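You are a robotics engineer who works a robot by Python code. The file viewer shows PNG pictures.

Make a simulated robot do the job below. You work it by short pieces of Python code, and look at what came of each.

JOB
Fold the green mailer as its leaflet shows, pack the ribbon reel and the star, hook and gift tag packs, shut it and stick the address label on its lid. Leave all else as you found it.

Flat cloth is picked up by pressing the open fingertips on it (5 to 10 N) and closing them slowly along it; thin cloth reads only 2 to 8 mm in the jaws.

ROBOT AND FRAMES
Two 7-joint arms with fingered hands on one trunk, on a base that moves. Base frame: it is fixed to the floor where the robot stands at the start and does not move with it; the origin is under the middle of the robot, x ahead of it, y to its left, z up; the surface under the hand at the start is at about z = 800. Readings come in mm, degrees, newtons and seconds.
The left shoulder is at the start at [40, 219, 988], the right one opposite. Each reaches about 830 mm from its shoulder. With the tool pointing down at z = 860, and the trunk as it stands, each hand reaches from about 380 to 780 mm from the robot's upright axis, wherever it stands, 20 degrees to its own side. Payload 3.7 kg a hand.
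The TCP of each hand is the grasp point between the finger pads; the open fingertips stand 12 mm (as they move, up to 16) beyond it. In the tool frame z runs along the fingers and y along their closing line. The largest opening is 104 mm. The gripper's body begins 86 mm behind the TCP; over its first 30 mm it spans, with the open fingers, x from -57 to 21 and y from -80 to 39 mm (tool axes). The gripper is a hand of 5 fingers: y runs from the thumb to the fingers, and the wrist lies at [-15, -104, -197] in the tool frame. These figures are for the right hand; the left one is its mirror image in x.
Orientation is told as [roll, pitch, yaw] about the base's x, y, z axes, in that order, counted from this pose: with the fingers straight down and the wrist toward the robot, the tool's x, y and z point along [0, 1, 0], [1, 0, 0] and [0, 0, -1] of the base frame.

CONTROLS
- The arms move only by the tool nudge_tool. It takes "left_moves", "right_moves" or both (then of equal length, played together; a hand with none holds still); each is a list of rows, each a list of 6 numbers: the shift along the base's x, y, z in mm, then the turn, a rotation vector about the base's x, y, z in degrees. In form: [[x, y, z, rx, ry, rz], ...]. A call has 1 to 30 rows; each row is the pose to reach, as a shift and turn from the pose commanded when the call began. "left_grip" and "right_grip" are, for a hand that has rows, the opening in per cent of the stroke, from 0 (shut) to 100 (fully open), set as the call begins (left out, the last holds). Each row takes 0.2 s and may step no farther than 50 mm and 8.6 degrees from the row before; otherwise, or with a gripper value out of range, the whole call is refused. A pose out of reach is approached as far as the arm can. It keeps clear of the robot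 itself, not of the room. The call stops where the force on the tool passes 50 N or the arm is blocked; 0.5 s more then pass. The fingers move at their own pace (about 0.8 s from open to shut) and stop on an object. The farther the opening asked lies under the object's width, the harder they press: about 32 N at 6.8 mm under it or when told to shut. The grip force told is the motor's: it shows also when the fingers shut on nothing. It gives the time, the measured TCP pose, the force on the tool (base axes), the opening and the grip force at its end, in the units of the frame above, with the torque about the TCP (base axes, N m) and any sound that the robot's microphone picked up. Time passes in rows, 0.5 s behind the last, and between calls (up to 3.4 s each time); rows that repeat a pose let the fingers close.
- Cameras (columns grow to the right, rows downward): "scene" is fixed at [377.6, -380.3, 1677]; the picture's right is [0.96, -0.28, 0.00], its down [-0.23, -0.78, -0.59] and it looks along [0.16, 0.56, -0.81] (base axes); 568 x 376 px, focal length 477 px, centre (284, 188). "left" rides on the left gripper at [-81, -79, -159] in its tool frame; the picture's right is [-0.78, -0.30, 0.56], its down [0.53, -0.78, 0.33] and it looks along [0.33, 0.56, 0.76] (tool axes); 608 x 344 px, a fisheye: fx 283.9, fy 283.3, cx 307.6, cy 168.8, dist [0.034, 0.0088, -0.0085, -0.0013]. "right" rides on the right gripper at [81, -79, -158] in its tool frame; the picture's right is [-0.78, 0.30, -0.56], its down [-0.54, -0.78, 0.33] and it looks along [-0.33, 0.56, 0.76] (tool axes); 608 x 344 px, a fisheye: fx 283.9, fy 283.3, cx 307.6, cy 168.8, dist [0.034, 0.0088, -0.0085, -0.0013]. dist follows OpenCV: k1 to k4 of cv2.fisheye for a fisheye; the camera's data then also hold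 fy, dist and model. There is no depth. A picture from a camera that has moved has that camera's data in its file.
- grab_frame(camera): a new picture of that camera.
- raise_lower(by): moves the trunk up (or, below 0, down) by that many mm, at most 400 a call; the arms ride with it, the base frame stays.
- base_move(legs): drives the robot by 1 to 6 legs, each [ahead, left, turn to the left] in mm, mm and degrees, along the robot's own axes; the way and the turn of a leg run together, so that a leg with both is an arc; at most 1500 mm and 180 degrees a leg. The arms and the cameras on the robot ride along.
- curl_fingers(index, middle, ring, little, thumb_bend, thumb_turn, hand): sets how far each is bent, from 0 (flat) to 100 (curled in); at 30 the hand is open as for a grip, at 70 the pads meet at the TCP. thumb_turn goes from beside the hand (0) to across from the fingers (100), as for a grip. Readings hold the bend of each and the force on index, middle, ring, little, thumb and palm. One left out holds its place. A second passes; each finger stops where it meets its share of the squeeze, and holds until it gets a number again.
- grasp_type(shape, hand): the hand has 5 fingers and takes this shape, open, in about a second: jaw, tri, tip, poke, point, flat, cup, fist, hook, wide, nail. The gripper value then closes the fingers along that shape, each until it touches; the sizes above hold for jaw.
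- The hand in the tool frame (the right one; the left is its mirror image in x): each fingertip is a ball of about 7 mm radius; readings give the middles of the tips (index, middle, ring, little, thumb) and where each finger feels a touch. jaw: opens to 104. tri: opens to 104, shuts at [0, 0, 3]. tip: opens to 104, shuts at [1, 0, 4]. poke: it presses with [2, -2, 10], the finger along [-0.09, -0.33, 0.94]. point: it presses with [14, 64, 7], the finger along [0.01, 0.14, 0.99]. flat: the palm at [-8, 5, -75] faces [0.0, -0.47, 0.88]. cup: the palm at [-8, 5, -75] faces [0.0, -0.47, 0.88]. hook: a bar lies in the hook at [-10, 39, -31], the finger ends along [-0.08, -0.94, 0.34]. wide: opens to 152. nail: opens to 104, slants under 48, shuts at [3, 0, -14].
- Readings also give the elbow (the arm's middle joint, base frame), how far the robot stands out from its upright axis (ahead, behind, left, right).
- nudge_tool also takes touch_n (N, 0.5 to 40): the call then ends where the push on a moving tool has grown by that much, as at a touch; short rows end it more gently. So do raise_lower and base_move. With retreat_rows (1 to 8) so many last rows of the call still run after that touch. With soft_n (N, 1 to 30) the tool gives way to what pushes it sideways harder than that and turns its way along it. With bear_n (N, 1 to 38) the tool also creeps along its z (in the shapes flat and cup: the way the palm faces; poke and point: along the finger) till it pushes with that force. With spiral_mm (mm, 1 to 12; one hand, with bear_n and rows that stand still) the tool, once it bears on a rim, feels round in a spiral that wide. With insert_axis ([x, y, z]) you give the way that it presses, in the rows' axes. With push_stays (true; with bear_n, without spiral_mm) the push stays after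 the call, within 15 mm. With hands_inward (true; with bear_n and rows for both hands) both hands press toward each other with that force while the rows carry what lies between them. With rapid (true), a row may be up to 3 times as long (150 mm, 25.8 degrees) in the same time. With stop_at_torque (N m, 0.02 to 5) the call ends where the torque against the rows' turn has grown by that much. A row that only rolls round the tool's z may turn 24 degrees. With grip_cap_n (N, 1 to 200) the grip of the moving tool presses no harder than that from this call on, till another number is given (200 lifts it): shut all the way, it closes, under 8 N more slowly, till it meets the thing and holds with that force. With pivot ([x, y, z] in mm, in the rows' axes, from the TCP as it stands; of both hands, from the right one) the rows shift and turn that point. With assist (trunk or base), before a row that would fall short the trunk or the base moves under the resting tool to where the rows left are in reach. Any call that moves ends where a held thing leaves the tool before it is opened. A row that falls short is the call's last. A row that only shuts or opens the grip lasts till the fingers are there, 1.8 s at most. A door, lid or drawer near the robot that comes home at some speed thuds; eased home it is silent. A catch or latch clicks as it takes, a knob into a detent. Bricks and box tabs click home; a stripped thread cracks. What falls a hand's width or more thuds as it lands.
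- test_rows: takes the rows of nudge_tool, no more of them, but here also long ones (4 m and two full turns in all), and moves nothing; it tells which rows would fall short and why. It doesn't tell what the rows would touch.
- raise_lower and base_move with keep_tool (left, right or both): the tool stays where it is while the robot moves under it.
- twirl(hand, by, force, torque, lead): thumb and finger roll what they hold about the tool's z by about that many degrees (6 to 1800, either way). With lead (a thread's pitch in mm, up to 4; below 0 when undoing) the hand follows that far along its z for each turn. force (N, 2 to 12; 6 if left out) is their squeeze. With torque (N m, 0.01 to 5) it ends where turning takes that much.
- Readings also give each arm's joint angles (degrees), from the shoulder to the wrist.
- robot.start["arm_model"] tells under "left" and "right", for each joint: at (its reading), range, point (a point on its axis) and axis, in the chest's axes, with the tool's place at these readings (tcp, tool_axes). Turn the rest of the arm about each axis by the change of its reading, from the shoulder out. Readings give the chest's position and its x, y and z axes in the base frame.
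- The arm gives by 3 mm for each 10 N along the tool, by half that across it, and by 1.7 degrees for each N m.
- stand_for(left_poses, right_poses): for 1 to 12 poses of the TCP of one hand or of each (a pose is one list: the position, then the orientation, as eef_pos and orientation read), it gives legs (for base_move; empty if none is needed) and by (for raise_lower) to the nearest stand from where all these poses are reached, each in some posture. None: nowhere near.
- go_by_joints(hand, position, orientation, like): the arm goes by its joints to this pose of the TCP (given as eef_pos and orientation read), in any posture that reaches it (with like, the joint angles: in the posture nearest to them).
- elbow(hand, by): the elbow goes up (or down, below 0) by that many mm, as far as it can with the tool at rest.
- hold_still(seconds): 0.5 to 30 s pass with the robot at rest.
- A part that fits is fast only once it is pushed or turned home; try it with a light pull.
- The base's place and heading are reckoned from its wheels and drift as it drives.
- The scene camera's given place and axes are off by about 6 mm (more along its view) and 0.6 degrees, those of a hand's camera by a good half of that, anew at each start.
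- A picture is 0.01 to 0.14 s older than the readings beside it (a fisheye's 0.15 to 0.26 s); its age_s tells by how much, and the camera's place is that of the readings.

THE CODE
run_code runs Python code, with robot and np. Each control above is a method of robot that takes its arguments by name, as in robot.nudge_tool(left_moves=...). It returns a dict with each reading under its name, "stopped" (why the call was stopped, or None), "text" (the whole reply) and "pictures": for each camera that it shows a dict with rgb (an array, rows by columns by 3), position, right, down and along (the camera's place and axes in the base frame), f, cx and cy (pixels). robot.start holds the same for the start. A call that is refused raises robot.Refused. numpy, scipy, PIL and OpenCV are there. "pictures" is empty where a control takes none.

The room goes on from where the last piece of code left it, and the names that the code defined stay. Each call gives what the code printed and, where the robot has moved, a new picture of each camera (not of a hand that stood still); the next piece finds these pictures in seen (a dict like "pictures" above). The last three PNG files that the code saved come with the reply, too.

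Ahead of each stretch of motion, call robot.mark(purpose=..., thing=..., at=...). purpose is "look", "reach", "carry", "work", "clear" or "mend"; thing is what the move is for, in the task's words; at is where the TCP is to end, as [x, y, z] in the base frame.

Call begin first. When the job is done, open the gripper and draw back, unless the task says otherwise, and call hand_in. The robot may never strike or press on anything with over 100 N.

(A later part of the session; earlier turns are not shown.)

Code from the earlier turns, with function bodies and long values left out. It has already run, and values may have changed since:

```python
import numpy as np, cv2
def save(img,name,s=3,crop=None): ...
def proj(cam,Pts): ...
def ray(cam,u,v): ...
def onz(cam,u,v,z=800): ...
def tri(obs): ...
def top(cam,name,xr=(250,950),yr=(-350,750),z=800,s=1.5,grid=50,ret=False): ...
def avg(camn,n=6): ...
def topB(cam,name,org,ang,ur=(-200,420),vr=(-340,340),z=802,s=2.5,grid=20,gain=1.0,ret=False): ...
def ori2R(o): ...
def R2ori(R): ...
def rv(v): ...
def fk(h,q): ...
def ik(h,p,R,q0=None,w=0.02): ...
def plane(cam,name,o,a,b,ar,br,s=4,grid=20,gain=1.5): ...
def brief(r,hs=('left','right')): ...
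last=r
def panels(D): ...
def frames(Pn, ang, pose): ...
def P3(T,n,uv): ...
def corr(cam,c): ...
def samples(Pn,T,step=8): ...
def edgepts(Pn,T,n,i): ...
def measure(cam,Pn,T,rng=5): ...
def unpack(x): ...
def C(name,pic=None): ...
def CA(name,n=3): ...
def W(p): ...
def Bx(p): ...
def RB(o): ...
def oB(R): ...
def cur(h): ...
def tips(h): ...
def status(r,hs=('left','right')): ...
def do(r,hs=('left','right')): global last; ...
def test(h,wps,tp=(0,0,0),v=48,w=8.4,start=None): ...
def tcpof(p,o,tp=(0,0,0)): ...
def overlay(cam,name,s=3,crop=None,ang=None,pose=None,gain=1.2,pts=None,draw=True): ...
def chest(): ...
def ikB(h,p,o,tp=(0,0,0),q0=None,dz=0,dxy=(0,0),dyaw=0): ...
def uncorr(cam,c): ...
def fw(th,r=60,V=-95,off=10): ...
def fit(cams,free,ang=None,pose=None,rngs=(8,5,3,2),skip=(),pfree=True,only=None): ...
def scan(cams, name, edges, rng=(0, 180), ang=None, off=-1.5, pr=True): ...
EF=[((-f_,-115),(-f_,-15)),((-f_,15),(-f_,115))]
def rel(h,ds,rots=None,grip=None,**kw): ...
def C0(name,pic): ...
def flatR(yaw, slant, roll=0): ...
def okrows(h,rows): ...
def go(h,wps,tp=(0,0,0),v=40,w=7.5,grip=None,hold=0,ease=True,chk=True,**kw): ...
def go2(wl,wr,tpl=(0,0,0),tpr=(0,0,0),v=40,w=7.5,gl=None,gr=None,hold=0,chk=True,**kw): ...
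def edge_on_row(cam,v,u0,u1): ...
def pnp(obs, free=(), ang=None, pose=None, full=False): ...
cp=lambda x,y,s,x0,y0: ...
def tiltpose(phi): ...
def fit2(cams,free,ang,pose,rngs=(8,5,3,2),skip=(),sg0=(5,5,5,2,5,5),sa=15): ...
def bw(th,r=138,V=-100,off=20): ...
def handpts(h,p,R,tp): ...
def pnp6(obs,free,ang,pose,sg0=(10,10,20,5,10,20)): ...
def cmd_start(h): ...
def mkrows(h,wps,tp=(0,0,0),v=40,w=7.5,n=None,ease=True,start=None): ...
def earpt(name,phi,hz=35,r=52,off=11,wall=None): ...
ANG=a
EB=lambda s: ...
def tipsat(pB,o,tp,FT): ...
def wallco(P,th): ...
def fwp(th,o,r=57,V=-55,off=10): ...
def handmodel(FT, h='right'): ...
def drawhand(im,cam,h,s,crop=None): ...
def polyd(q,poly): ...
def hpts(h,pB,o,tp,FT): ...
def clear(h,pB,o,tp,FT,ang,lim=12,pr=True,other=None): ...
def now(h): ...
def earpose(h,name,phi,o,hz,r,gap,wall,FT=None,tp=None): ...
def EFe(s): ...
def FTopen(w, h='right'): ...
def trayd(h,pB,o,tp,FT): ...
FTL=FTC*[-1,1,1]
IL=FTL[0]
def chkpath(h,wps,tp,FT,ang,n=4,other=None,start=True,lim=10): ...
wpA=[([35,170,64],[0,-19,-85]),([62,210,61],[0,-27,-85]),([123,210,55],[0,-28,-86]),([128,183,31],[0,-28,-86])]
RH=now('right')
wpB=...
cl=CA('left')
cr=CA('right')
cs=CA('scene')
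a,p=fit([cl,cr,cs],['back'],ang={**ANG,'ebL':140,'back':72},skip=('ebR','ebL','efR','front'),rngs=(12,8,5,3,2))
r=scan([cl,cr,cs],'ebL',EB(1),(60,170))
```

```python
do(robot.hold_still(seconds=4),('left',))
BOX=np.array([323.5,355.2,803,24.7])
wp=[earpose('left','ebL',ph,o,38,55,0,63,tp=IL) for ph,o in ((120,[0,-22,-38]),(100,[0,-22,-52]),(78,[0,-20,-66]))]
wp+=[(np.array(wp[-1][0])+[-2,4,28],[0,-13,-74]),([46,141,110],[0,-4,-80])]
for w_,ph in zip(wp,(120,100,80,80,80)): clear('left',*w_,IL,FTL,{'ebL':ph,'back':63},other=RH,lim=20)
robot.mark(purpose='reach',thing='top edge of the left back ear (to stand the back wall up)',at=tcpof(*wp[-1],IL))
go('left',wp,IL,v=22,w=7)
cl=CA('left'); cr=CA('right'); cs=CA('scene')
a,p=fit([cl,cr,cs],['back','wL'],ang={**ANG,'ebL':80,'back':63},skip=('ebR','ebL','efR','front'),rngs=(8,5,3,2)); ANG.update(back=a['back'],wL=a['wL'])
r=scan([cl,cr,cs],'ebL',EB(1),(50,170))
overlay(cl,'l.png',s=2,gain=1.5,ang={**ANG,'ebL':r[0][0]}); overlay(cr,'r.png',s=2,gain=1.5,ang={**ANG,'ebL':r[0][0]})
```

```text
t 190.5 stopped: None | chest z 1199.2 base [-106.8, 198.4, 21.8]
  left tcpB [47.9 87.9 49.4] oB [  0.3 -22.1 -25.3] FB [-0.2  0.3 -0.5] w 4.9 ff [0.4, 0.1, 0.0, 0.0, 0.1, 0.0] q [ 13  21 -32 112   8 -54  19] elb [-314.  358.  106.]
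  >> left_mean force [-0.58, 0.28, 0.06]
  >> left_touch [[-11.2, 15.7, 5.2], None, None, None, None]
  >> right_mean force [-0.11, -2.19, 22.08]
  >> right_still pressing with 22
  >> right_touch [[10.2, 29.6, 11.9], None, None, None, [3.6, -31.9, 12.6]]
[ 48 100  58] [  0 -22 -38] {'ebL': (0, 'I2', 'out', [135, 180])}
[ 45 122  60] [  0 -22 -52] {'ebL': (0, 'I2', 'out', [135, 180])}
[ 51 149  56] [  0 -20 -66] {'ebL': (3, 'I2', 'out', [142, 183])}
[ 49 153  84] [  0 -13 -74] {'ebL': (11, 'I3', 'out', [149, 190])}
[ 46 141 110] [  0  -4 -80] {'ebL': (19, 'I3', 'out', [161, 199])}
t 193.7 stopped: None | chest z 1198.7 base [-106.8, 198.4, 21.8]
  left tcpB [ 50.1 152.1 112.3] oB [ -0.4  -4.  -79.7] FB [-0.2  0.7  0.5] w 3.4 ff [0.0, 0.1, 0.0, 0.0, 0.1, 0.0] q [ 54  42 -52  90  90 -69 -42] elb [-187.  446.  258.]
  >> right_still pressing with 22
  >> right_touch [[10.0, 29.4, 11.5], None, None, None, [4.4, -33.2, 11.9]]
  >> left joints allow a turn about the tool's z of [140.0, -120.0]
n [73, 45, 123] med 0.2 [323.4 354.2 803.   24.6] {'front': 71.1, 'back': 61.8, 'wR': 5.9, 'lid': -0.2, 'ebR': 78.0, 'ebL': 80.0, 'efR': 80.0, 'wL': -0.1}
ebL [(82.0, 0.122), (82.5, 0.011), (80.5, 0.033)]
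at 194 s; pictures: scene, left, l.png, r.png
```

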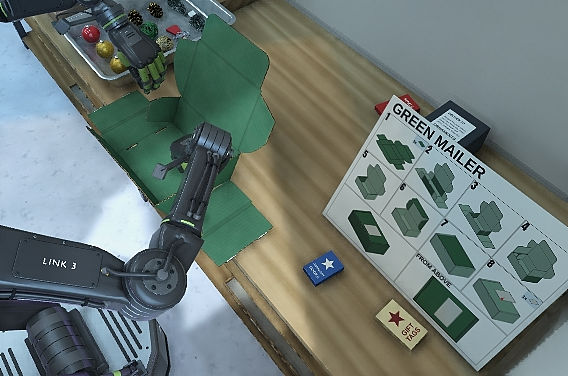

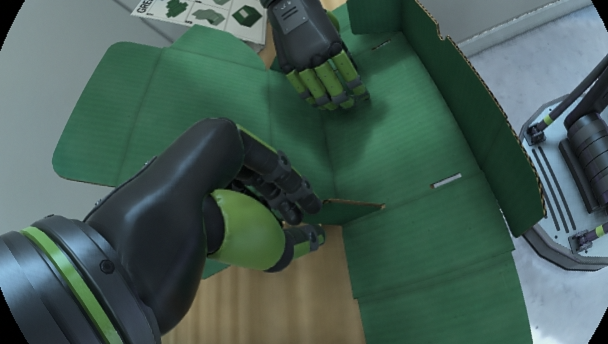

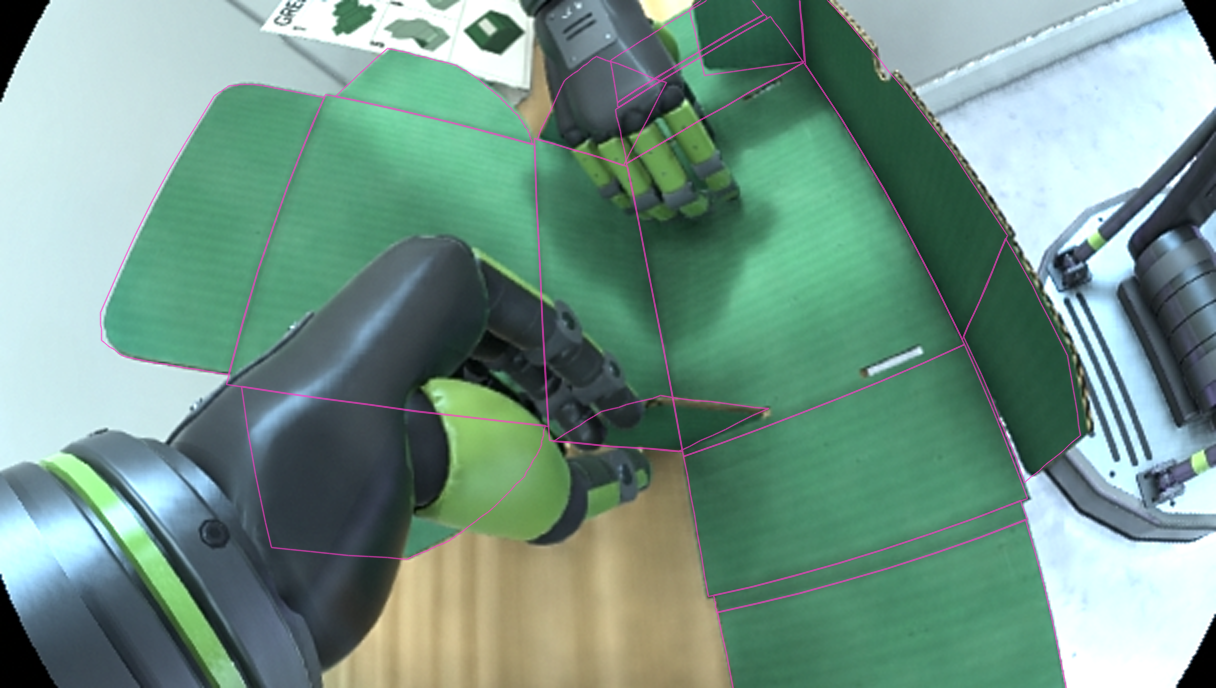

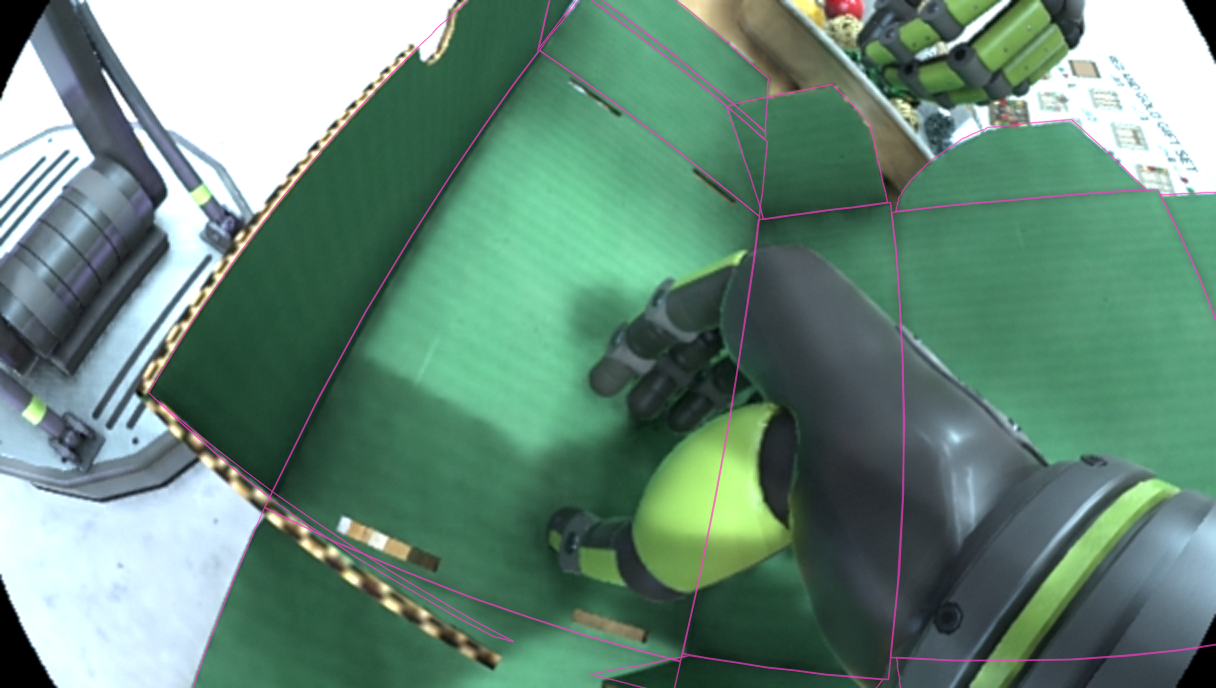

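```python
ANG['ebL']=82; BOX=np.array([323.4,354.4,803,24.65])
Oe=[0,0,-92]
def etop(name,th,phi,dz=7,hz=63,r=66): return np.array(earpt(name,phi,hz,r,1.5,th))+[0,0,dz]
wp0=[(etop('ebL',62,82,16),Oe)]
wp1=[(etop('ebL',th,82,7),Oe) for th in (62,70,78,85)]
for w_,th in zip(wp1,(62,70,78,85)): clear('left',*w_,(0,0,0),FTL,{'back':th},other=RH,lim=15)
robot.mark(purpose='work',thing='back wall of the green mailer (stand it upright by its ear)',at=tcpof(*wp1[-1]))
go('left',wp0,v=20,grip=0)
cl=C('left'); cr=C('right')
overlay(cl,'l.png',s=4,gain=1.8,crop=(220,130,440,290),pts=W(etop('ebL',62,82,0))); overlay(cr,'r.png',s=4,gain=1.8,crop=(320,0,540,160),pts=W(etop('ebL',62,82,0)))
print(tips('left').round(1))
```

```text
[ 50 128  93] [  0   0 -92] {'ebL': (0, 'M3', 'in', [148, 175])}
[ 38 128  88] [  0   0 -92] {'ebL': (0, 'M3', 'in', [147, 174])}
[ 27 128  82] [  0   0 -92] {'ebL': (-1, 'R3', 'in', [152, 157])}
[ 18 128  75] [  0   0 -92] {'ebL': (-1, 'R3', 'in', [149, 156])}
t 194.7 stopped: None | chest z 1198.7 base [-106.8, 198.4, 21.8]
  left tcpB [ 50.  128.8 103.1] oB [  0.2   0.2 -91.9] FB [0.3 0.6 0.1] w 0.1 ff [0.0, 0.0, 0.0, 0.1, 0.0, 0.1] q [ 58  35 -56  84  90 -76 -52] elb [-164.  412.  262.]
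  >> right_still pressing with 22
  >> right_touch [[8.9, 30.4, 12.1], None, None, None, [3.6, -33.8, 12.1]]
  >> left joints allow a turn about the tool's z of [130.0, -200.0]
[[ 42.6 123.7  97.3]
 [ 60.7 124.   99.9]
 [ 77.7 123.9 103.2]
 [ 92.6 121.4 115.6]
 [ 51.6 127.3 101.6]]
at 195 s; pictures: scene, left, l.png, r.png
```

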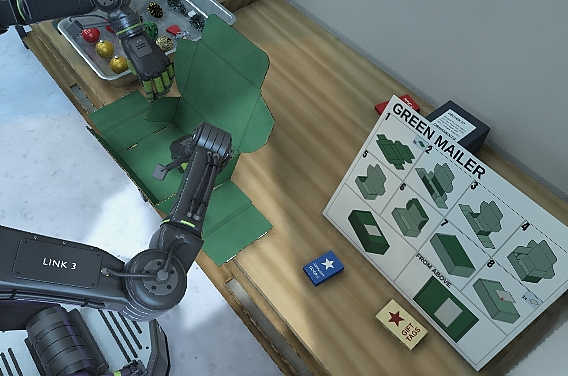

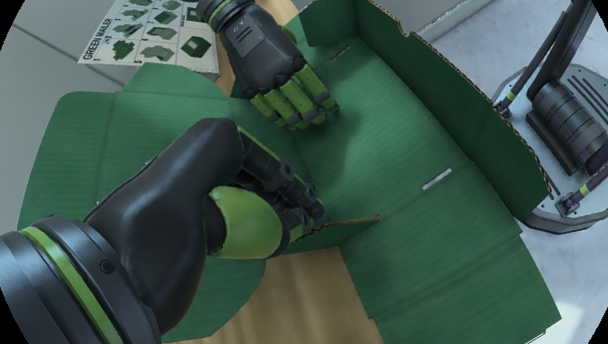

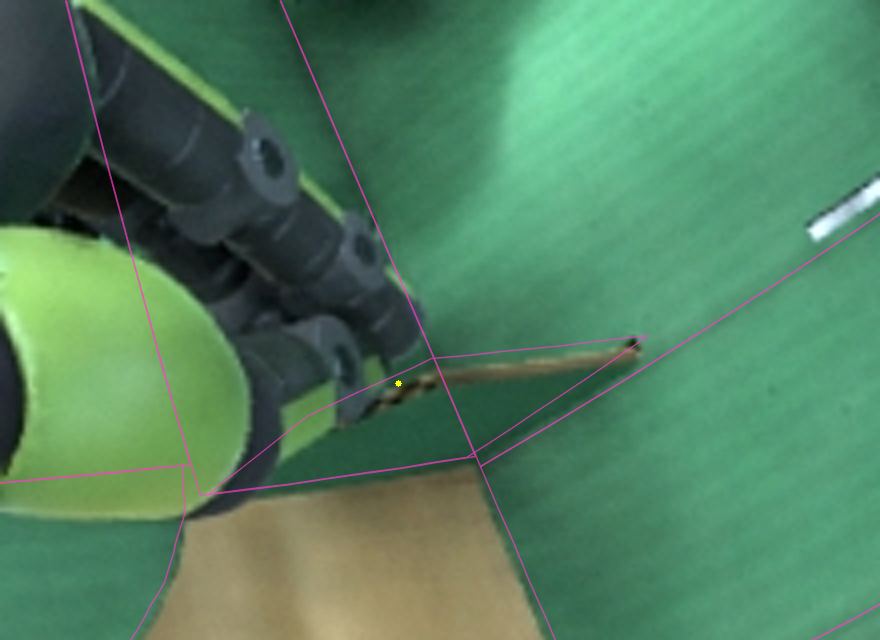

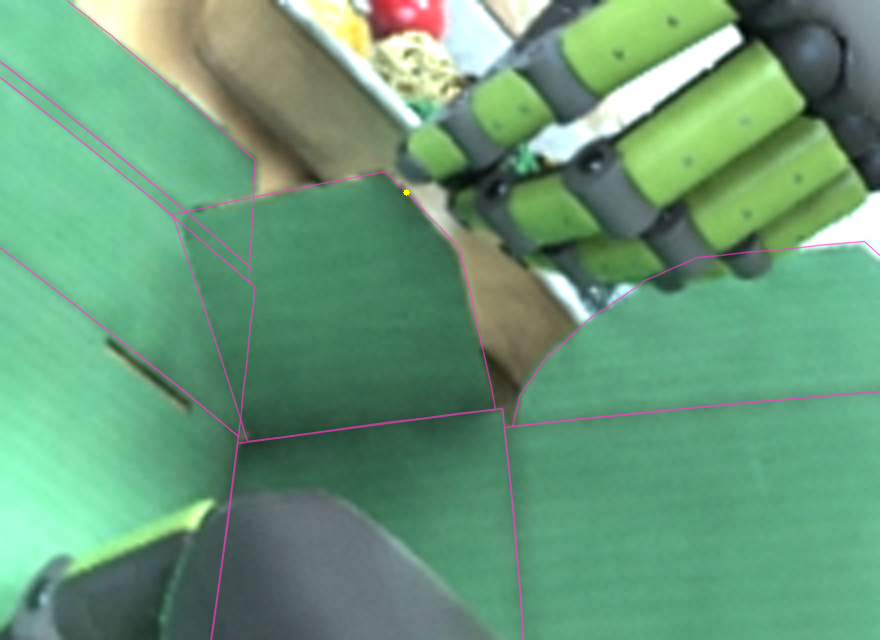

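```python
F0=np.array(last['left_fingertips']); print(F0)
TG=np.array([1.6,4.5,8.4]); Oe=[0,-4,-42]
wp1=[(etop('ebL',th,81,0),Oe) for th in (62,70,78,85)]
for w_,th in zip(wp1,(62,70,78,85)): clear('left',*w_,TG,F0,{'back':th,'ebL':81},other=RH,lim=20)
go('left',[(etop('ebL',62,81,5),Oe)],TG,v=20,w=8)
go('left',wp1,TG,v=8,touch_n=6)
cl=CA('left'); cr=CA('right'); cs=CA('scene')
a,p=fit([cl,cr,cs],['back','wL'],ang={**ANG,'back':83},skip=('ebR','ebL','efR','front'),rngs=(12,8,5,3,2)); ANG.update(back=a['back'],wL=a['wL'])
r=scan([cl,cr,cs],'ebL',EB(1),(50,170))
overlay(cl,'l.png',s=2,gain=1.5); overlay(cr,'r.png',s=2,gain=1.5)
```

```text
[[ -7.2   5.4   5.8]
 [ 10.9   4.4   3.2]
 [ 27.9   3.9   0. ]
 [ 42.9   5.9 -12.4]
 [  1.7   1.4   1.5]]
[ 50 129  86] [  0  -4 -42] {'ebL': (-1, 'T3', 'out', [145, 189])}
[ 38 129  81] [  0  -4 -42] {'ebL': (-1, 'T3', 'out', [146, 189])}
[ 27 129  75] [  0  -4 -42] {'ebL': (0, 'T3', 'out', [147, 188])}
[ 19 129  68] [  0  -4 -42] {'ebL': (0, 'T3', 'out', [147, 187])}
t 199.1 stopped: None | chest z 1200.6 base [-106.8, 198.4, 21.8]
  left tcpB [ 45.8 131.5 100. ] oB [ -0.1  -4.5 -41.8] FB [-0.5  0.3 -0.4] w 0.1 ff [0.0, 0.0, 0.1, 0.1, 0.0, 0.0] q [ 46  43 -54 109  51 -61  16] elb [-208.  453.  240.]
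  >> right_still pressing with 22
  >> right_touch [[10.1, 29.9, 12.4], None, None, None, [3.7, -33.3, 11.8]]
  >> left joints allow a turn about the tool's z of [180.0, -80.0]
t 201.6 stopped: None | chest z 1200.5 base [-106.8, 198.4, 21.8]
  left tcpB [ 13.3 131.3  75.4] oB [  0.2  -3.7 -42.1] FB [-0.6 -0.8  1.1] w 0.1 ff [0.0, 0.1, 0.0, 0.1, 0.0, 0.0] q [ 42  45 -55 114  46 -61  19] elb [-229.  459.  231.]
  >> right_still pressing with 22
  >> right_touch [[9.0, 29.9, 12.0], None, None, None, [4.5, -34.1, 11.0]]
  >> left joints allow a turn about the tool's z of [190.0, -80.0]
n [29, 31, 112] med 0.26 [323.6 355.9 803.   24.7] {'front': 71.1, 'back': 83.5, 'wR': 5.9, 'lid': -0.2, 'ebR': 78.0, 'ebL': 82.0, 'efR': 80.0, 'wL': -0.1}
ebL [(82.5, 0.082), (69.5, 0.019), (71.5, 0.044)]
at 202 s; pictures: scene, left, l.png, r.png
```

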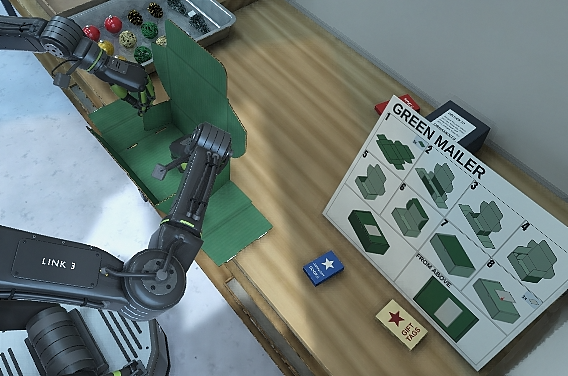

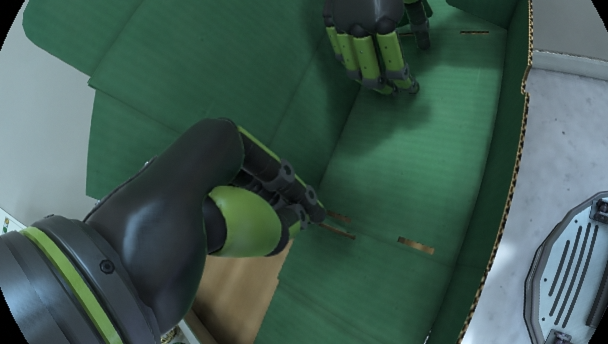

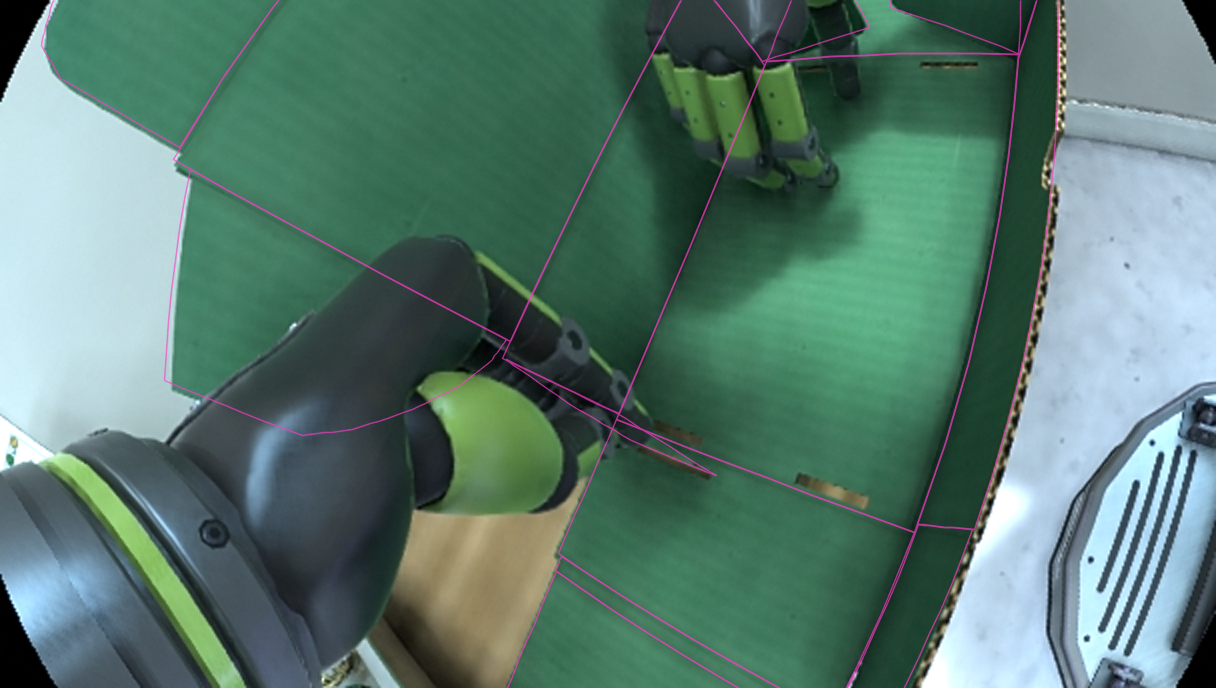

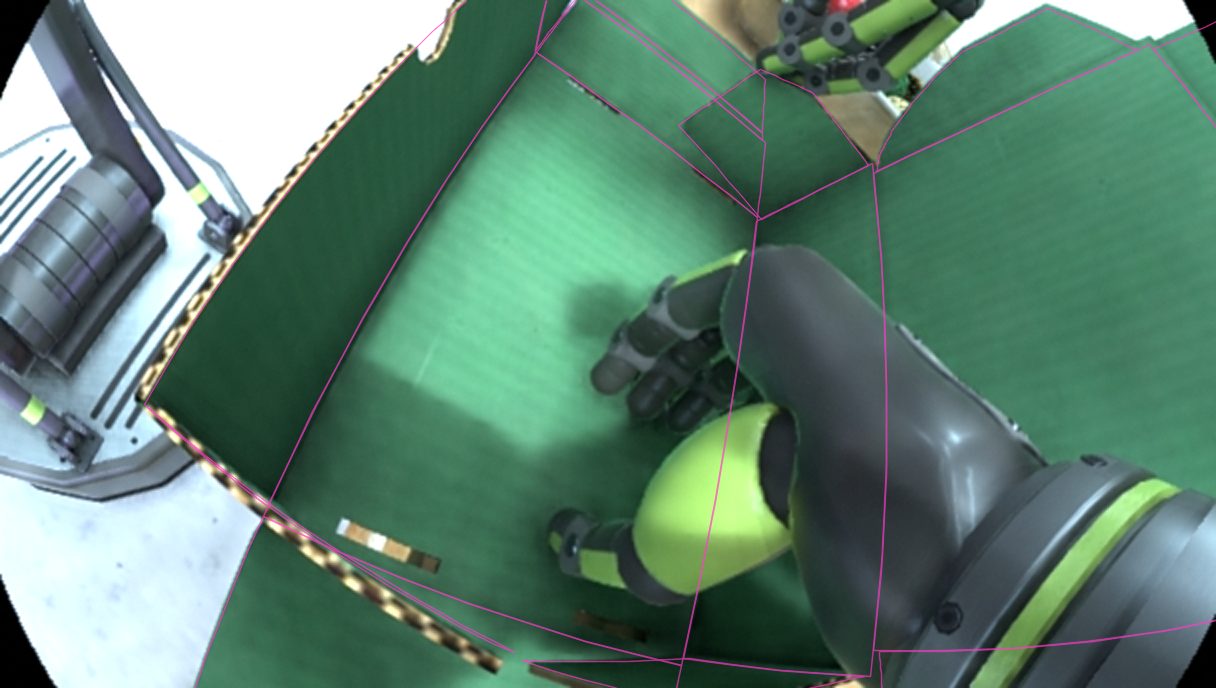

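```python
M0=F0[1]
wpA=[([12,135,92],[0,-8,-44]),([-55,178,100],[0,-24,-50]),([-122,192,80],[0,-34,-52]),([-128,172,36],[0,-36,-50])]
chkpath('left',wpA,M0,F0,{'back':80},other=RH,lim=14)
wpB=[earpose('left','efL',phi,o,35,r_,0,w_,FT=F0,tp=M0) for phi,o,r_,w_ in ((15,[0,-38,-53],52,74),(45,[0,-38,-65],50,78),(75,[0,-36,-80],52,80),(100,[0,-31,-90],52,80),(122,[0,-25,-97],53,78))]
for w_,phi in zip(wpB,(15,45,75,100,122)): clear('left',*w_,M0,F0,{'efL':phi,'front':79,'back':79},other=RH); print('   ',trayd('left',*w_,M0,F0),ikB('left',*w_,M0))
test('left',wpA+wpB,M0)
```

```text
[ 12 135  92] [  0  -8 -44] {'ebL': (1, 'M3', 'out', [144, 189])}
[-55 178 100] [  0 -24 -50] {}
[-122  192   80] [  0 -34 -52] {'efL': (13, 'I3', 'in', [-169, 172])}
[-128  172   36] [  0 -36 -50] {'efL': (6, 'L3', 'out', [-135, 199])}
[-99 175  30] [  0 -38 -53] {'efL': (5, 'R2', 'out', [-132, 185])}
    (110, 'L2') q [ -5  67 -45 119  39  10   2] err 0.0 elbow [-388.  542.  260.] wrist [-221.  344.  121.]
[-63 166  39] [  0 -38 -65] {'efL': (0, 'R2', 'out', [-133, 187])}
    (91, 'palmL') q [ 38  69 -84 110  20  20  30] err 0.0 elbow [-306.  540.  296.] wrist [-148.  357.  130.]
[-38 145  43] [  0 -36 -80] {'efL': (0, 'M2', 'out', [-132, 174])}
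    (59, 'wrist') q [  5  32 -11  98 101 -67 -76] err 0.0 elbow [-354.  419.  130.] wrist [-70. 348. 141.]
[-31 123  44] [  0 -31 -90] {'efL': (0, 'I3', 'out', [-114, 153]), 'ebL': (7, 'L3', 'in', [120, 205])}
    (59, 'wrist') q [ 16  33 -21  92 101 -72 -76] err 0.0 elbow [-302.  420.  146.] wrist [-27. 320. 160.]
[-31 106  46] [  0 -25 -97] {'efL': (-1, 'I3', 'out', [-115, 155])}
    (78, 'wrist') q [ 25  34 -30  91  99 -74 -73] err 0.0 elbow [-267.  417.  161.] wrist [ -5. 287. 181.]
every row is in reach
left fingertips at the last pose, as now bent (base frame): [[234.0, 436.0, 847.0], [253.0, 440.0, 848.0], [266.0, 444.0, 851.0], [280.0, 452.0, 863.0], [243.0, 433.0, 855.0]]
at 202 s; pictures: scene
```

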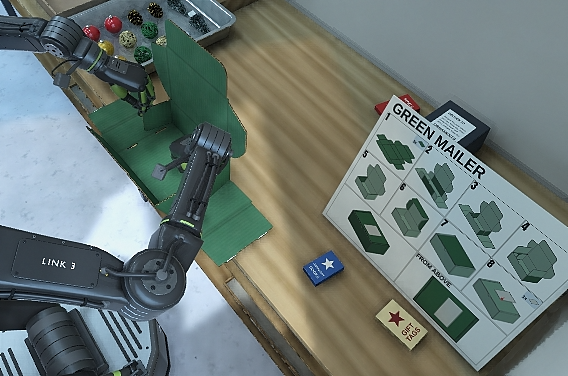

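```python
robot.mark(purpose='reach',thing='left front ear of the green mailer',at=tcpof(*wpA[-1],M0))
go('left',wpA,M0,v=36,w=7.5)
wpB=[earpose('left','efL',phi,o,35,r_,0,w_,FT=F0,tp=M0) for phi,o,r_,w_ in ((15,[0,-36,-53],52,74),(45,[0,-33,-64],50,78),(75,[0,-31,-78],49,80),(100,[0,-28,-90],49,80),(122,[0,-25,-97],52,78))]
robot.mark(purpose='work',thing='left front ear of the green mailer',at=tcpof(*wpB[-1],M0))
go('left',wpB,M0,v=16,w=5)
cl=CA('left'); cr=CA('right'); cs=CA('scene')
r=scan([cl,cr],'front',EF,(60,120)); ANG['front']=r[1][0]
r=scan([cl,cr],'efL',EFe(1),(60,170)); ANG['efL']=r[0][0]
a,p=fit([cl,cr,cs],['back'],ang={**ANG,'back':79},skip=('ebR','ebL','efR','efL','front'),rngs=(8,5,3,2)); ANG.update(back=a['back'])
overlay(cl,'l.png',s=2,gain=1.5); overlay(cr,'r.png',s=2,gain=1.5)
```

```text
t 204.7 stopped: None | chest z 1199.4 base [-106.8, 198.4, 21.8]
  left tcpB [-140.   170.5   36.5] oB [  0.1 -35.8 -50.4] FB [ 0.4  0.4 -0.1] w 0.1 ff [0.1, 0.0, 0.0, 0.1, 0.0, 0.1] q [-25  61 -25 127  10   2  24] elb [-440.  534.  246.]
  >> right_still pressing with 22
  >> right_touch [[9.4, 29.3, 11.8], None, None, None, [3.5, -32.5, 11.3]]
  >> left joints allow a turn about the tool's z of [250.0, -80.0]
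t 208.6 stopped: None | chest z 1198.5 base [-106.8, 198.4, 21.8]
  left tcpB [-42.2 111.6  47.7] oB [  0.2 -25.2 -97. ] FB [0.1 0.3 0.5] w 0.1 ff [0.1, 0.1, 0.1, 0.1, 0.1, 0.0] q [  70   50 -103   92  -28   41   80] elb [-186.  473.  321.]
  >> right_still pressing with 22
  >> right_touch [[10.4, 30.1, 12.1], None, None, None, [4.0, -32.9, 11.9]]
  >> left joints allow a turn about the tool's z of [260.0, -190.0]
front [(78.0, 0.062), (79.0, 0.06)]
efL [(125.0, 0.037), (122.0, 0.014)]
n [20, 32, 107] med 0.24 [323.3 355.5 803.   24.7] {'front': 79.0, 'back': 78.8, 'wR': 5.9, 'lid': -0.2, 'ebR': 78.0, 'ebL': 82.0, 'efR': 80.0, 'wL': -0.1, 'efL': 125.0}
at 209 s; pictures: scene, left, l.png, r.png
```

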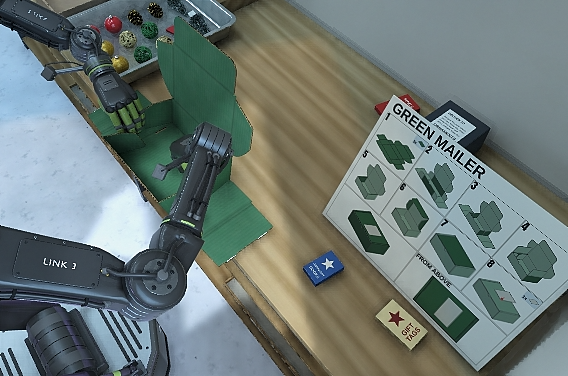

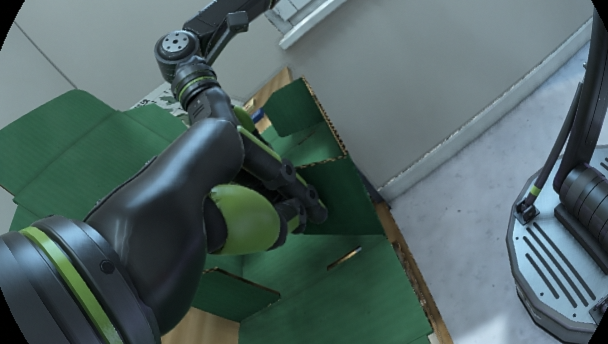

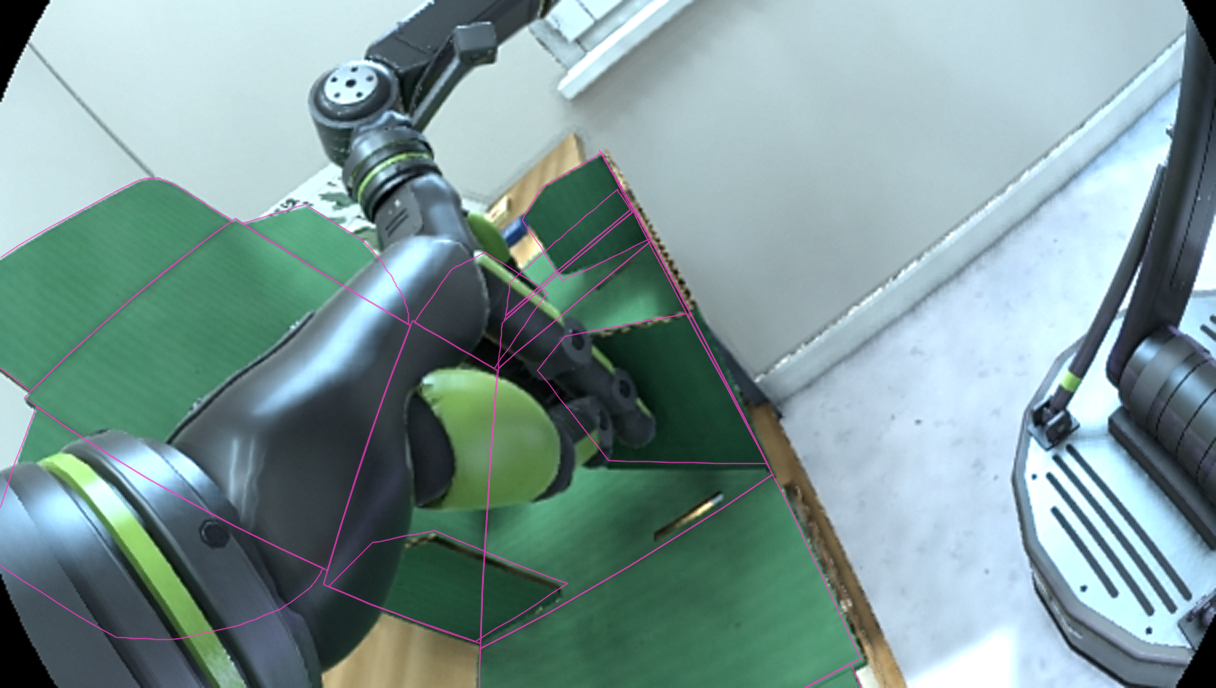

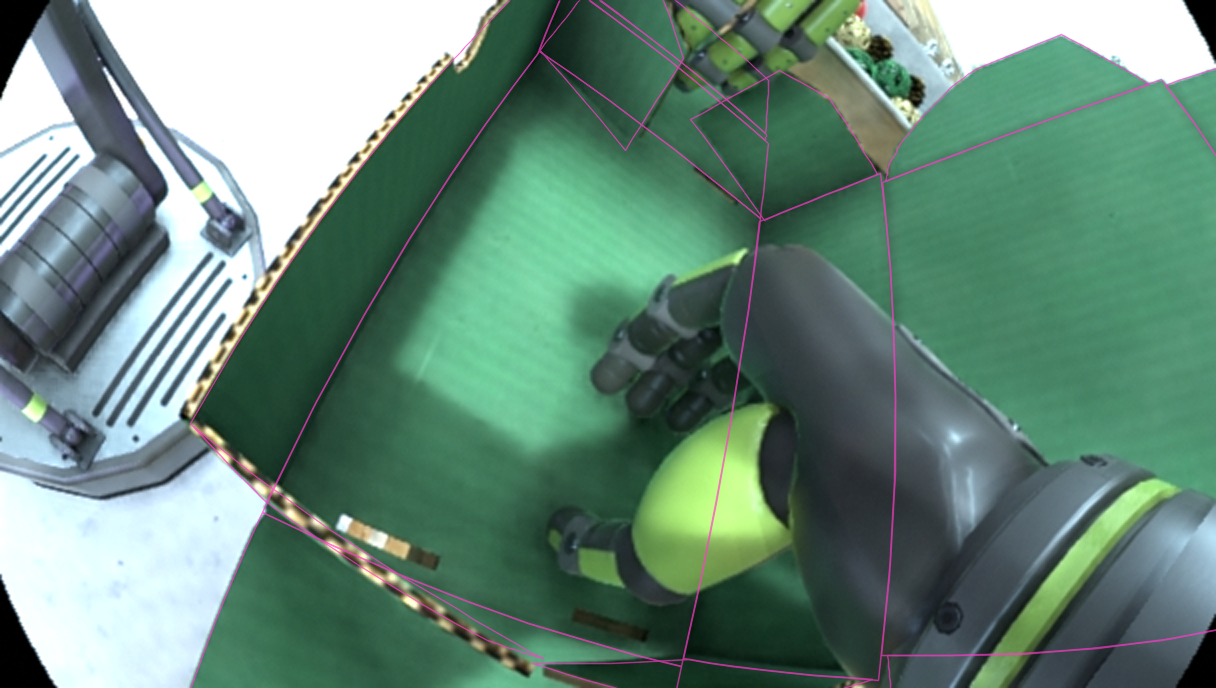

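```python
wp=[earpose('left','efL',ph,o,35,53,0,w_,FT=F0,tp=M0) for ph,o,w_ in ((134,[0,-23,-99],77),(143,[0,-22,-100],75))]
go('left',wp,M0,v=6,w=5,touch_n=3)
do(robot.hold_still(seconds=4.5),('left',))
cl=CA('left'); cr=CA('right')
r=scan([cl,cr],'front',EF,(55,120)); ANG['front']=r[1][0]
r=scan([cl,cr],'efL',EFe(1),(60,170)); ANG['efL']=r[0][0]
overlay(cl,'l.png',s=2,gain=1.5)
print({k:(v['range']) for k,v in robot.start['arm_model']['left'].items() if isinstance(v,dict)} if isinstance(robot.start['arm_model']['left'],dict) else robot.start['arm_model']['left'])
print(robot.start['arm_model']['left'])
```

```text
t 210.0 stopped: None | chest z 1198.5 base [-106.8, 198.4, 21.8]
  left tcpB [-46.3  96.   46.7] oB [ -0.2 -21.9 -99.7] FB [0.6 0.2 1.1] w 0.1 ff [0.0, 0.0, 0.0, 0.0, 0.0, 0.0] q [  74   46 -106   93  -31   40   85] elb [-168.  461.  326.]
  >> right_still pressing with 22
  >> right_touch [[10.2, 29.3, 12.2], None, None, None, [3.3, -32.5, 11.9]]
  >> left joints allow a turn about the tool's z of [360.0, -190.0]
t 214.6 stopped: None | chest z 1198.5 base [-106.8, 198.4, 21.8]
  left tcpB [-46.5  96.   45.5] oB [ -0.2 -21.9 -99.7] FB [1.2 0.1 0.2] w 0.1 ff [0.1, 0.0, 0.1, 0.0, 0.0, 0.0] q [  74   46 -106   93  -31   40   85] elb [-170.  460.  328.]
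  >> left_mean force [0.19, 0.64, 0.28]
  >> right_mean force [0.49, -1.6, 21.51]
  >> right_still pressing with 22
  >> right_touch [[9.7, 29.8, 12.3], None, None, None, [4.2, -33.4, 11.9]]
front [(67.0, 0.049), (68.5, 0.05)]
efL [(137.5, 0.049), (135.5, 0.044)]
{}
{'at': [92.48, 56.04, -37.36, 101.97, 75.0, -115.28, 33.78], 'range': [[-66.0, 170.0], [-23.0, 147.0], [-147.0, 147.0], [2.0, 144.0], [-164.0, 164.0], [-115.0, 115.0], [-172.0, 172.0]], 'point': [[38.3, 149.1, 0.9], [38.3, 217.7, 1.0], [91.4, 296.6, 3.5], [224.7, 473.9, 25.7], [269.5, 441.4, 103.9], [337.4, 340.9, 261.7], [370.6, 341.0, 217.9]], 'axis': [[0.0, -1.0, -0.0015], [-0.0449, -0.0015, 0.999], [-0.5581, -0.8294, -0.0263], [0.6858, -0.4431, -0.5773], [-0.3412, 0.5048, -0.7929], [-0.4434, -0.8302, -0.3378], [-0.6037, -0.0019, 0.7972]], 'slides': [False, False, False, False, False, False, False], 'tcp': [442.3, 326.4, 64.7], 'tool_axes': [[0.0001, 1.0, 0.0025], [1.0, -0.0001, 0.0024], [0.0024, 0.0025, -1.0]]}
at 215 s; pictures: scene, left, l.png
```

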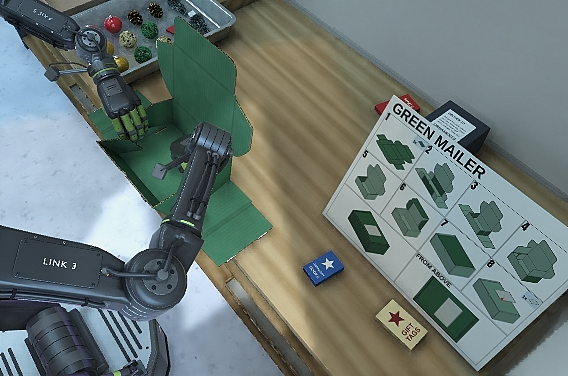

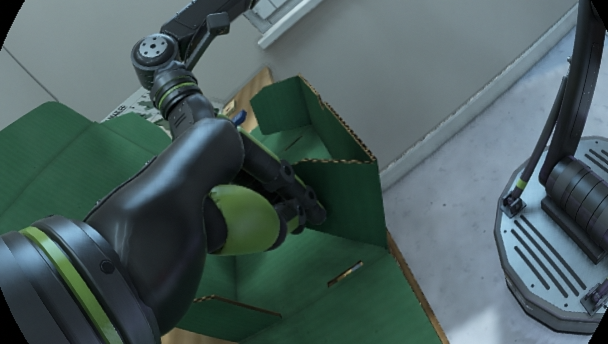

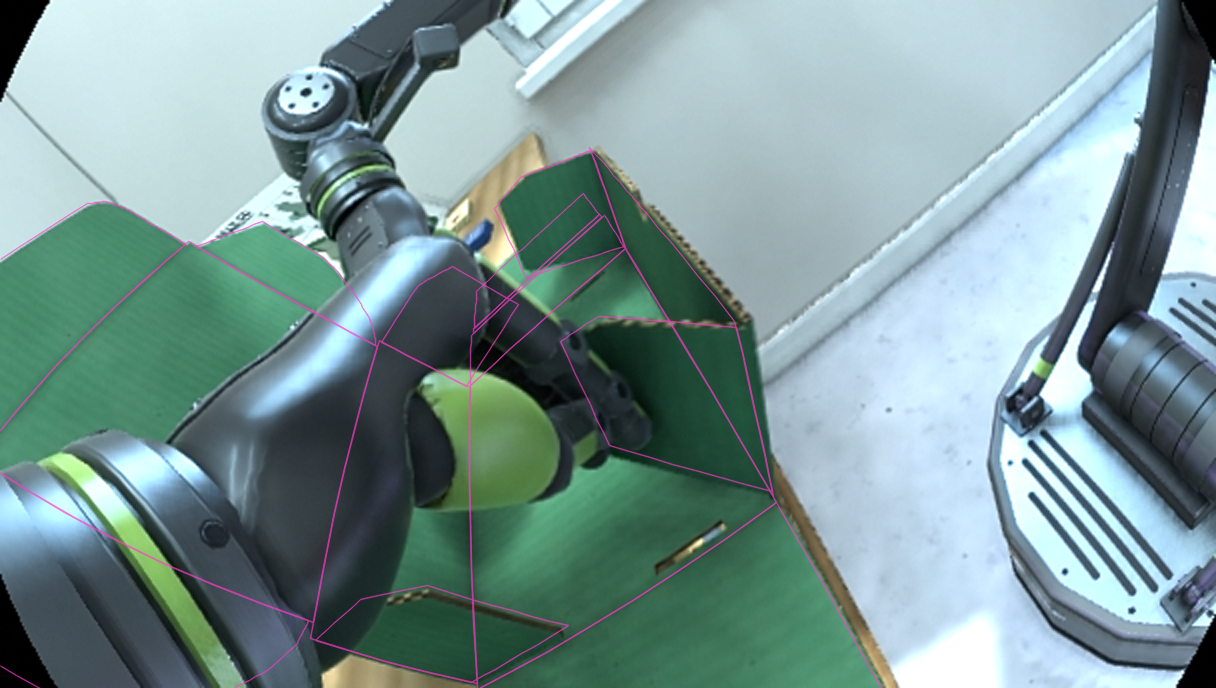

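```python
A={'efL':80,'front':68,'back':79}
wp=[earpose('left','efL',ph,o,36,56,0,68,FT=F0,tp=M0) for ph,o in ((120,[0,-22,-100]),(100,[0,-21,-100]),(80,[0,-20,-100]))]
wp+=[(np.array(wp[-1][0])+[2,5,26],[0,-14,-110]),(np.array(wp[-1][0])+[4,0,50],[0,-8,-122])]
Oe=[0,-4,-130]
wp1=[(etop('efL',th,81,0),Oe) for th in (68,75,81,87)]
for w_,ph in zip(wp,(120,100,80,80,80)): clear('left',*w_,M0,F0,{**A,'efL':ph},other=RH,lim=12)
for w_,th in zip(wp1,(68,75,81,87)): clear('left',*w_,TG,F0,{**A,'front':th},other=RH,lim=20); print('  ',ikB('left',*w_,TG))
test('left',wp,M0)
```

```text
[-38 105  55] [   0  -22 -100] {'efL': (0, 'I3', 'out', [-119, 158])}
[-37 125  55] [   0  -21 -100] {'efL': (0, 'M2', 'out', [-141, 184])}
[-44 149  53] [   0  -20 -100] {'efL': (0, 'R2', 'out', [-129, 195])}
[-42 154  79] [   0  -14 -110] {'efL': (9, 'R3', 'out', [-140, 202])}
[-40 149 103] [   0   -8 -122] {}
[-41 129  83] [   0   -4 -130] {'efL': (-3, 'I3', 'out', [-146, 179])}
   q [  91   37 -113   87  -43   65   84] err 0.0 elbow [-131.  418.  392.] wrist [ 48. 215. 280.]
[-31 129  78] [   0   -4 -130] {'efL': (-3, 'I3', 'out', [-145, 178])}
   q [  90   36 -113   84  -43   66   82] err 0.0 elbow [-128.  412.  388.] wrist [ 58. 215. 275.]
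[-23 129  72] [   0   -4 -130] {'efL': (-3, 'I3', 'out', [-145, 178]), 'ebL': (19, 'R3', 'in', [142, 210])}
   q [  89   35 -113   81  -42   67   81] err 0.0 elbow [-125.  407.  384.] wrist [ 66. 215. 270.]
[-16 129  66] [   0   -4 -130] {'efL': (-4, 'I3', 'out', [-147, 177]), 'ebL': (13, 'R3', 'in', [137, 202])}
   q [  88   33 -113   79  -42   67   80] err 0.0 elbow [-122.  401.  380.] wrist [ 73. 215. 264.]
every row is in reach
left fingertips at the last pose, as now bent (base frame): [[207.0, 481.0, 906.0], [225.0, 476.0, 906.0], [242.0, 473.0, 910.0], [257.0, 471.0, 922.0], [214.0, 471.0, 913.0]]
at 215 s; pictures: scene
```

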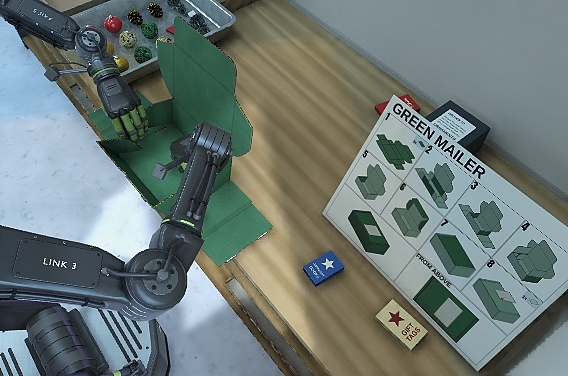

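```python
robot.mark(purpose='reach',thing='top edge of the left front ear (to stand the front wall up)',at=tcpof(etop('efL',68,81,10),Oe,TG))
go('left',wp,M0,v=22,w=7)
cl=CA('left'); cr=CA('right'); cs=CA('scene')
r=scan([cl,cr],'front',EF,(55,120)); ANG['front']=np.mean([r[0][0],r[1][0]])
r=scan([cl,cr,cs],'efL',EFe(1),(50,170)); ANG['efL']=r[0][0]
overlay(cl,'l.png',s=2,gain=1.5)
```

```text
t 217.0 stopped: None | chest z 1198.5 base [-106.8, 198.4, 21.8]
  left tcpB [-47.6 159.1 105.1] oB [   0.1   -7.9 -122.3] FB [ 0.2 -0.8  0.6] w 0.1 ff [0.1, 0.0, 0.0, 0.0, 0.0, 0.1] q [  90   46 -110   92  -42   64   87] elb [-157.  458.  388.]
  >> right_still pressing with 22
  >> right_touch [[9.7, 30.5, 11.9], None, None, None, [2.9, -32.3, 11.7]]
  >> left joints allow a turn about the tool's z of [280.0, -60.0]
front [(65.0, 0.03), (67.0, 0.05)]
efL [(77.5, 0.077), (140.0, 0.003), (74.5, 0.023)]
at 217 s; pictures: scene, left, l.png
```

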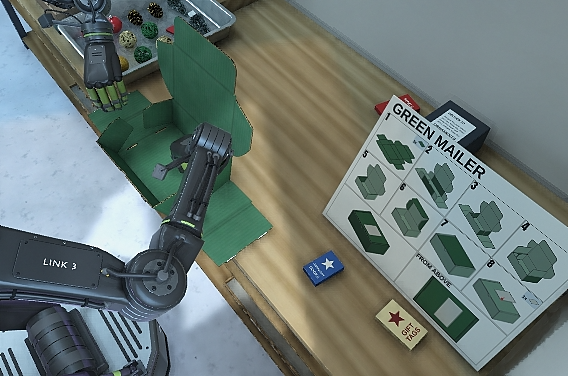

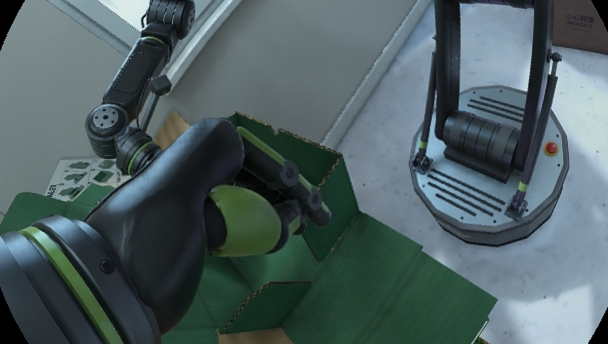

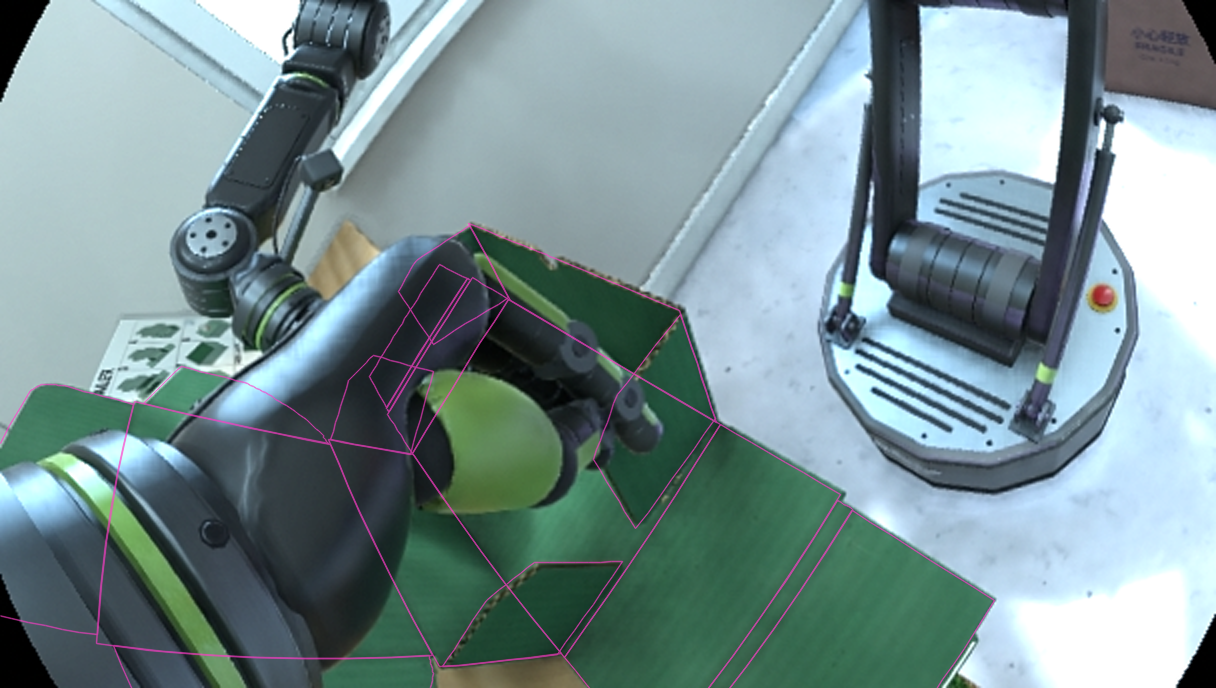

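```python
F0=np.array(last['left_fingertips']); print(F0)
TG=np.r_[(F0[0,:2]+F0[1,:2])/2,8.4]
wp1=[(etop('efL',th,78,3),Oe) for th in (66,74,81,87)]
for w_,th in zip(wp1,(66,74,81,87)): clear('left',*w_,TG,F0,{'efL':78,'front':th},other=RH,lim=20)
robot.mark(purpose='work',thing='front wall of the green mailer (stand it upright by its ear)',at=tcpof(*wp1[-1],TG))
go('left',[(etop('efL',66,78,9),Oe)]+wp1,TG,v=9,w=5,touch_n=6)
cl=CA('left'); cr=CA('right'); cs=CA('scene')
r=scan([cl,cr],'front',EF,(55,120)); ANG['front']=np.mean([r[0][0],r[1][0]])
r=scan([cl,cr,cs],'efL',EFe(1),(50,170))
overlay(cl,'l.png',s=2,gain=1.5);overlay(cr,'r.png',s=2,gain=1.5)
```

```text
[[ -9.4  -3.    2.6]
 [ 11.6   1.8   3.3]
 [ 28.    4.2   0. ]
 [ 42.5   5.7 -12.1]
 [ -1.2  12.2  -3.3]]
[-45 133  87] [   0   -4 -130] {'efL': (5, 'I3', 'out', [-151, 183])}
[-33 133  81] [   0   -4 -130] {'efL': (4, 'I3', 'out', [-151, 182])}
[-24 133  75] [   0   -4 -130] {'efL': (4, 'I3', 'out', [-150, 181])}
[-17 133  69] [   0   -4 -130] {'efL': (2, 'T3', 'in', [-157, 174]), 'ebL': (17, 'R3', 'in', [139, 207])}
t 220.2 stopped: None | chest z 1197.1 base [-106.8, 198.4, 21.8]
  left tcpB [-16.3 135.   79.8] oB [   0.    -4.  -129.6] FB [2.5 2.1 2.6] w 0.1 ff [0.0, 0.1, 0.1, 0.0, 0.0, 0.0] q [  88   34 -111   81  -43   68   82] elb [-122.  408.  378.]
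  >> right_still pressing with 22
  >> right_touch [[10.0, 29.4, 11.9], None, None, None, [4.4, -33.2, 12.6]]
  >> left joints allow a turn about the tool's z of [280.0, -60.0]
front [(81.0, 0.042), (81.5, 0.055)]
efL [(77.0, 0.089), (88.5, 0.02), (72.5, 0.036)]
at 220 s; pictures: scene, left, l.png, r.png
```

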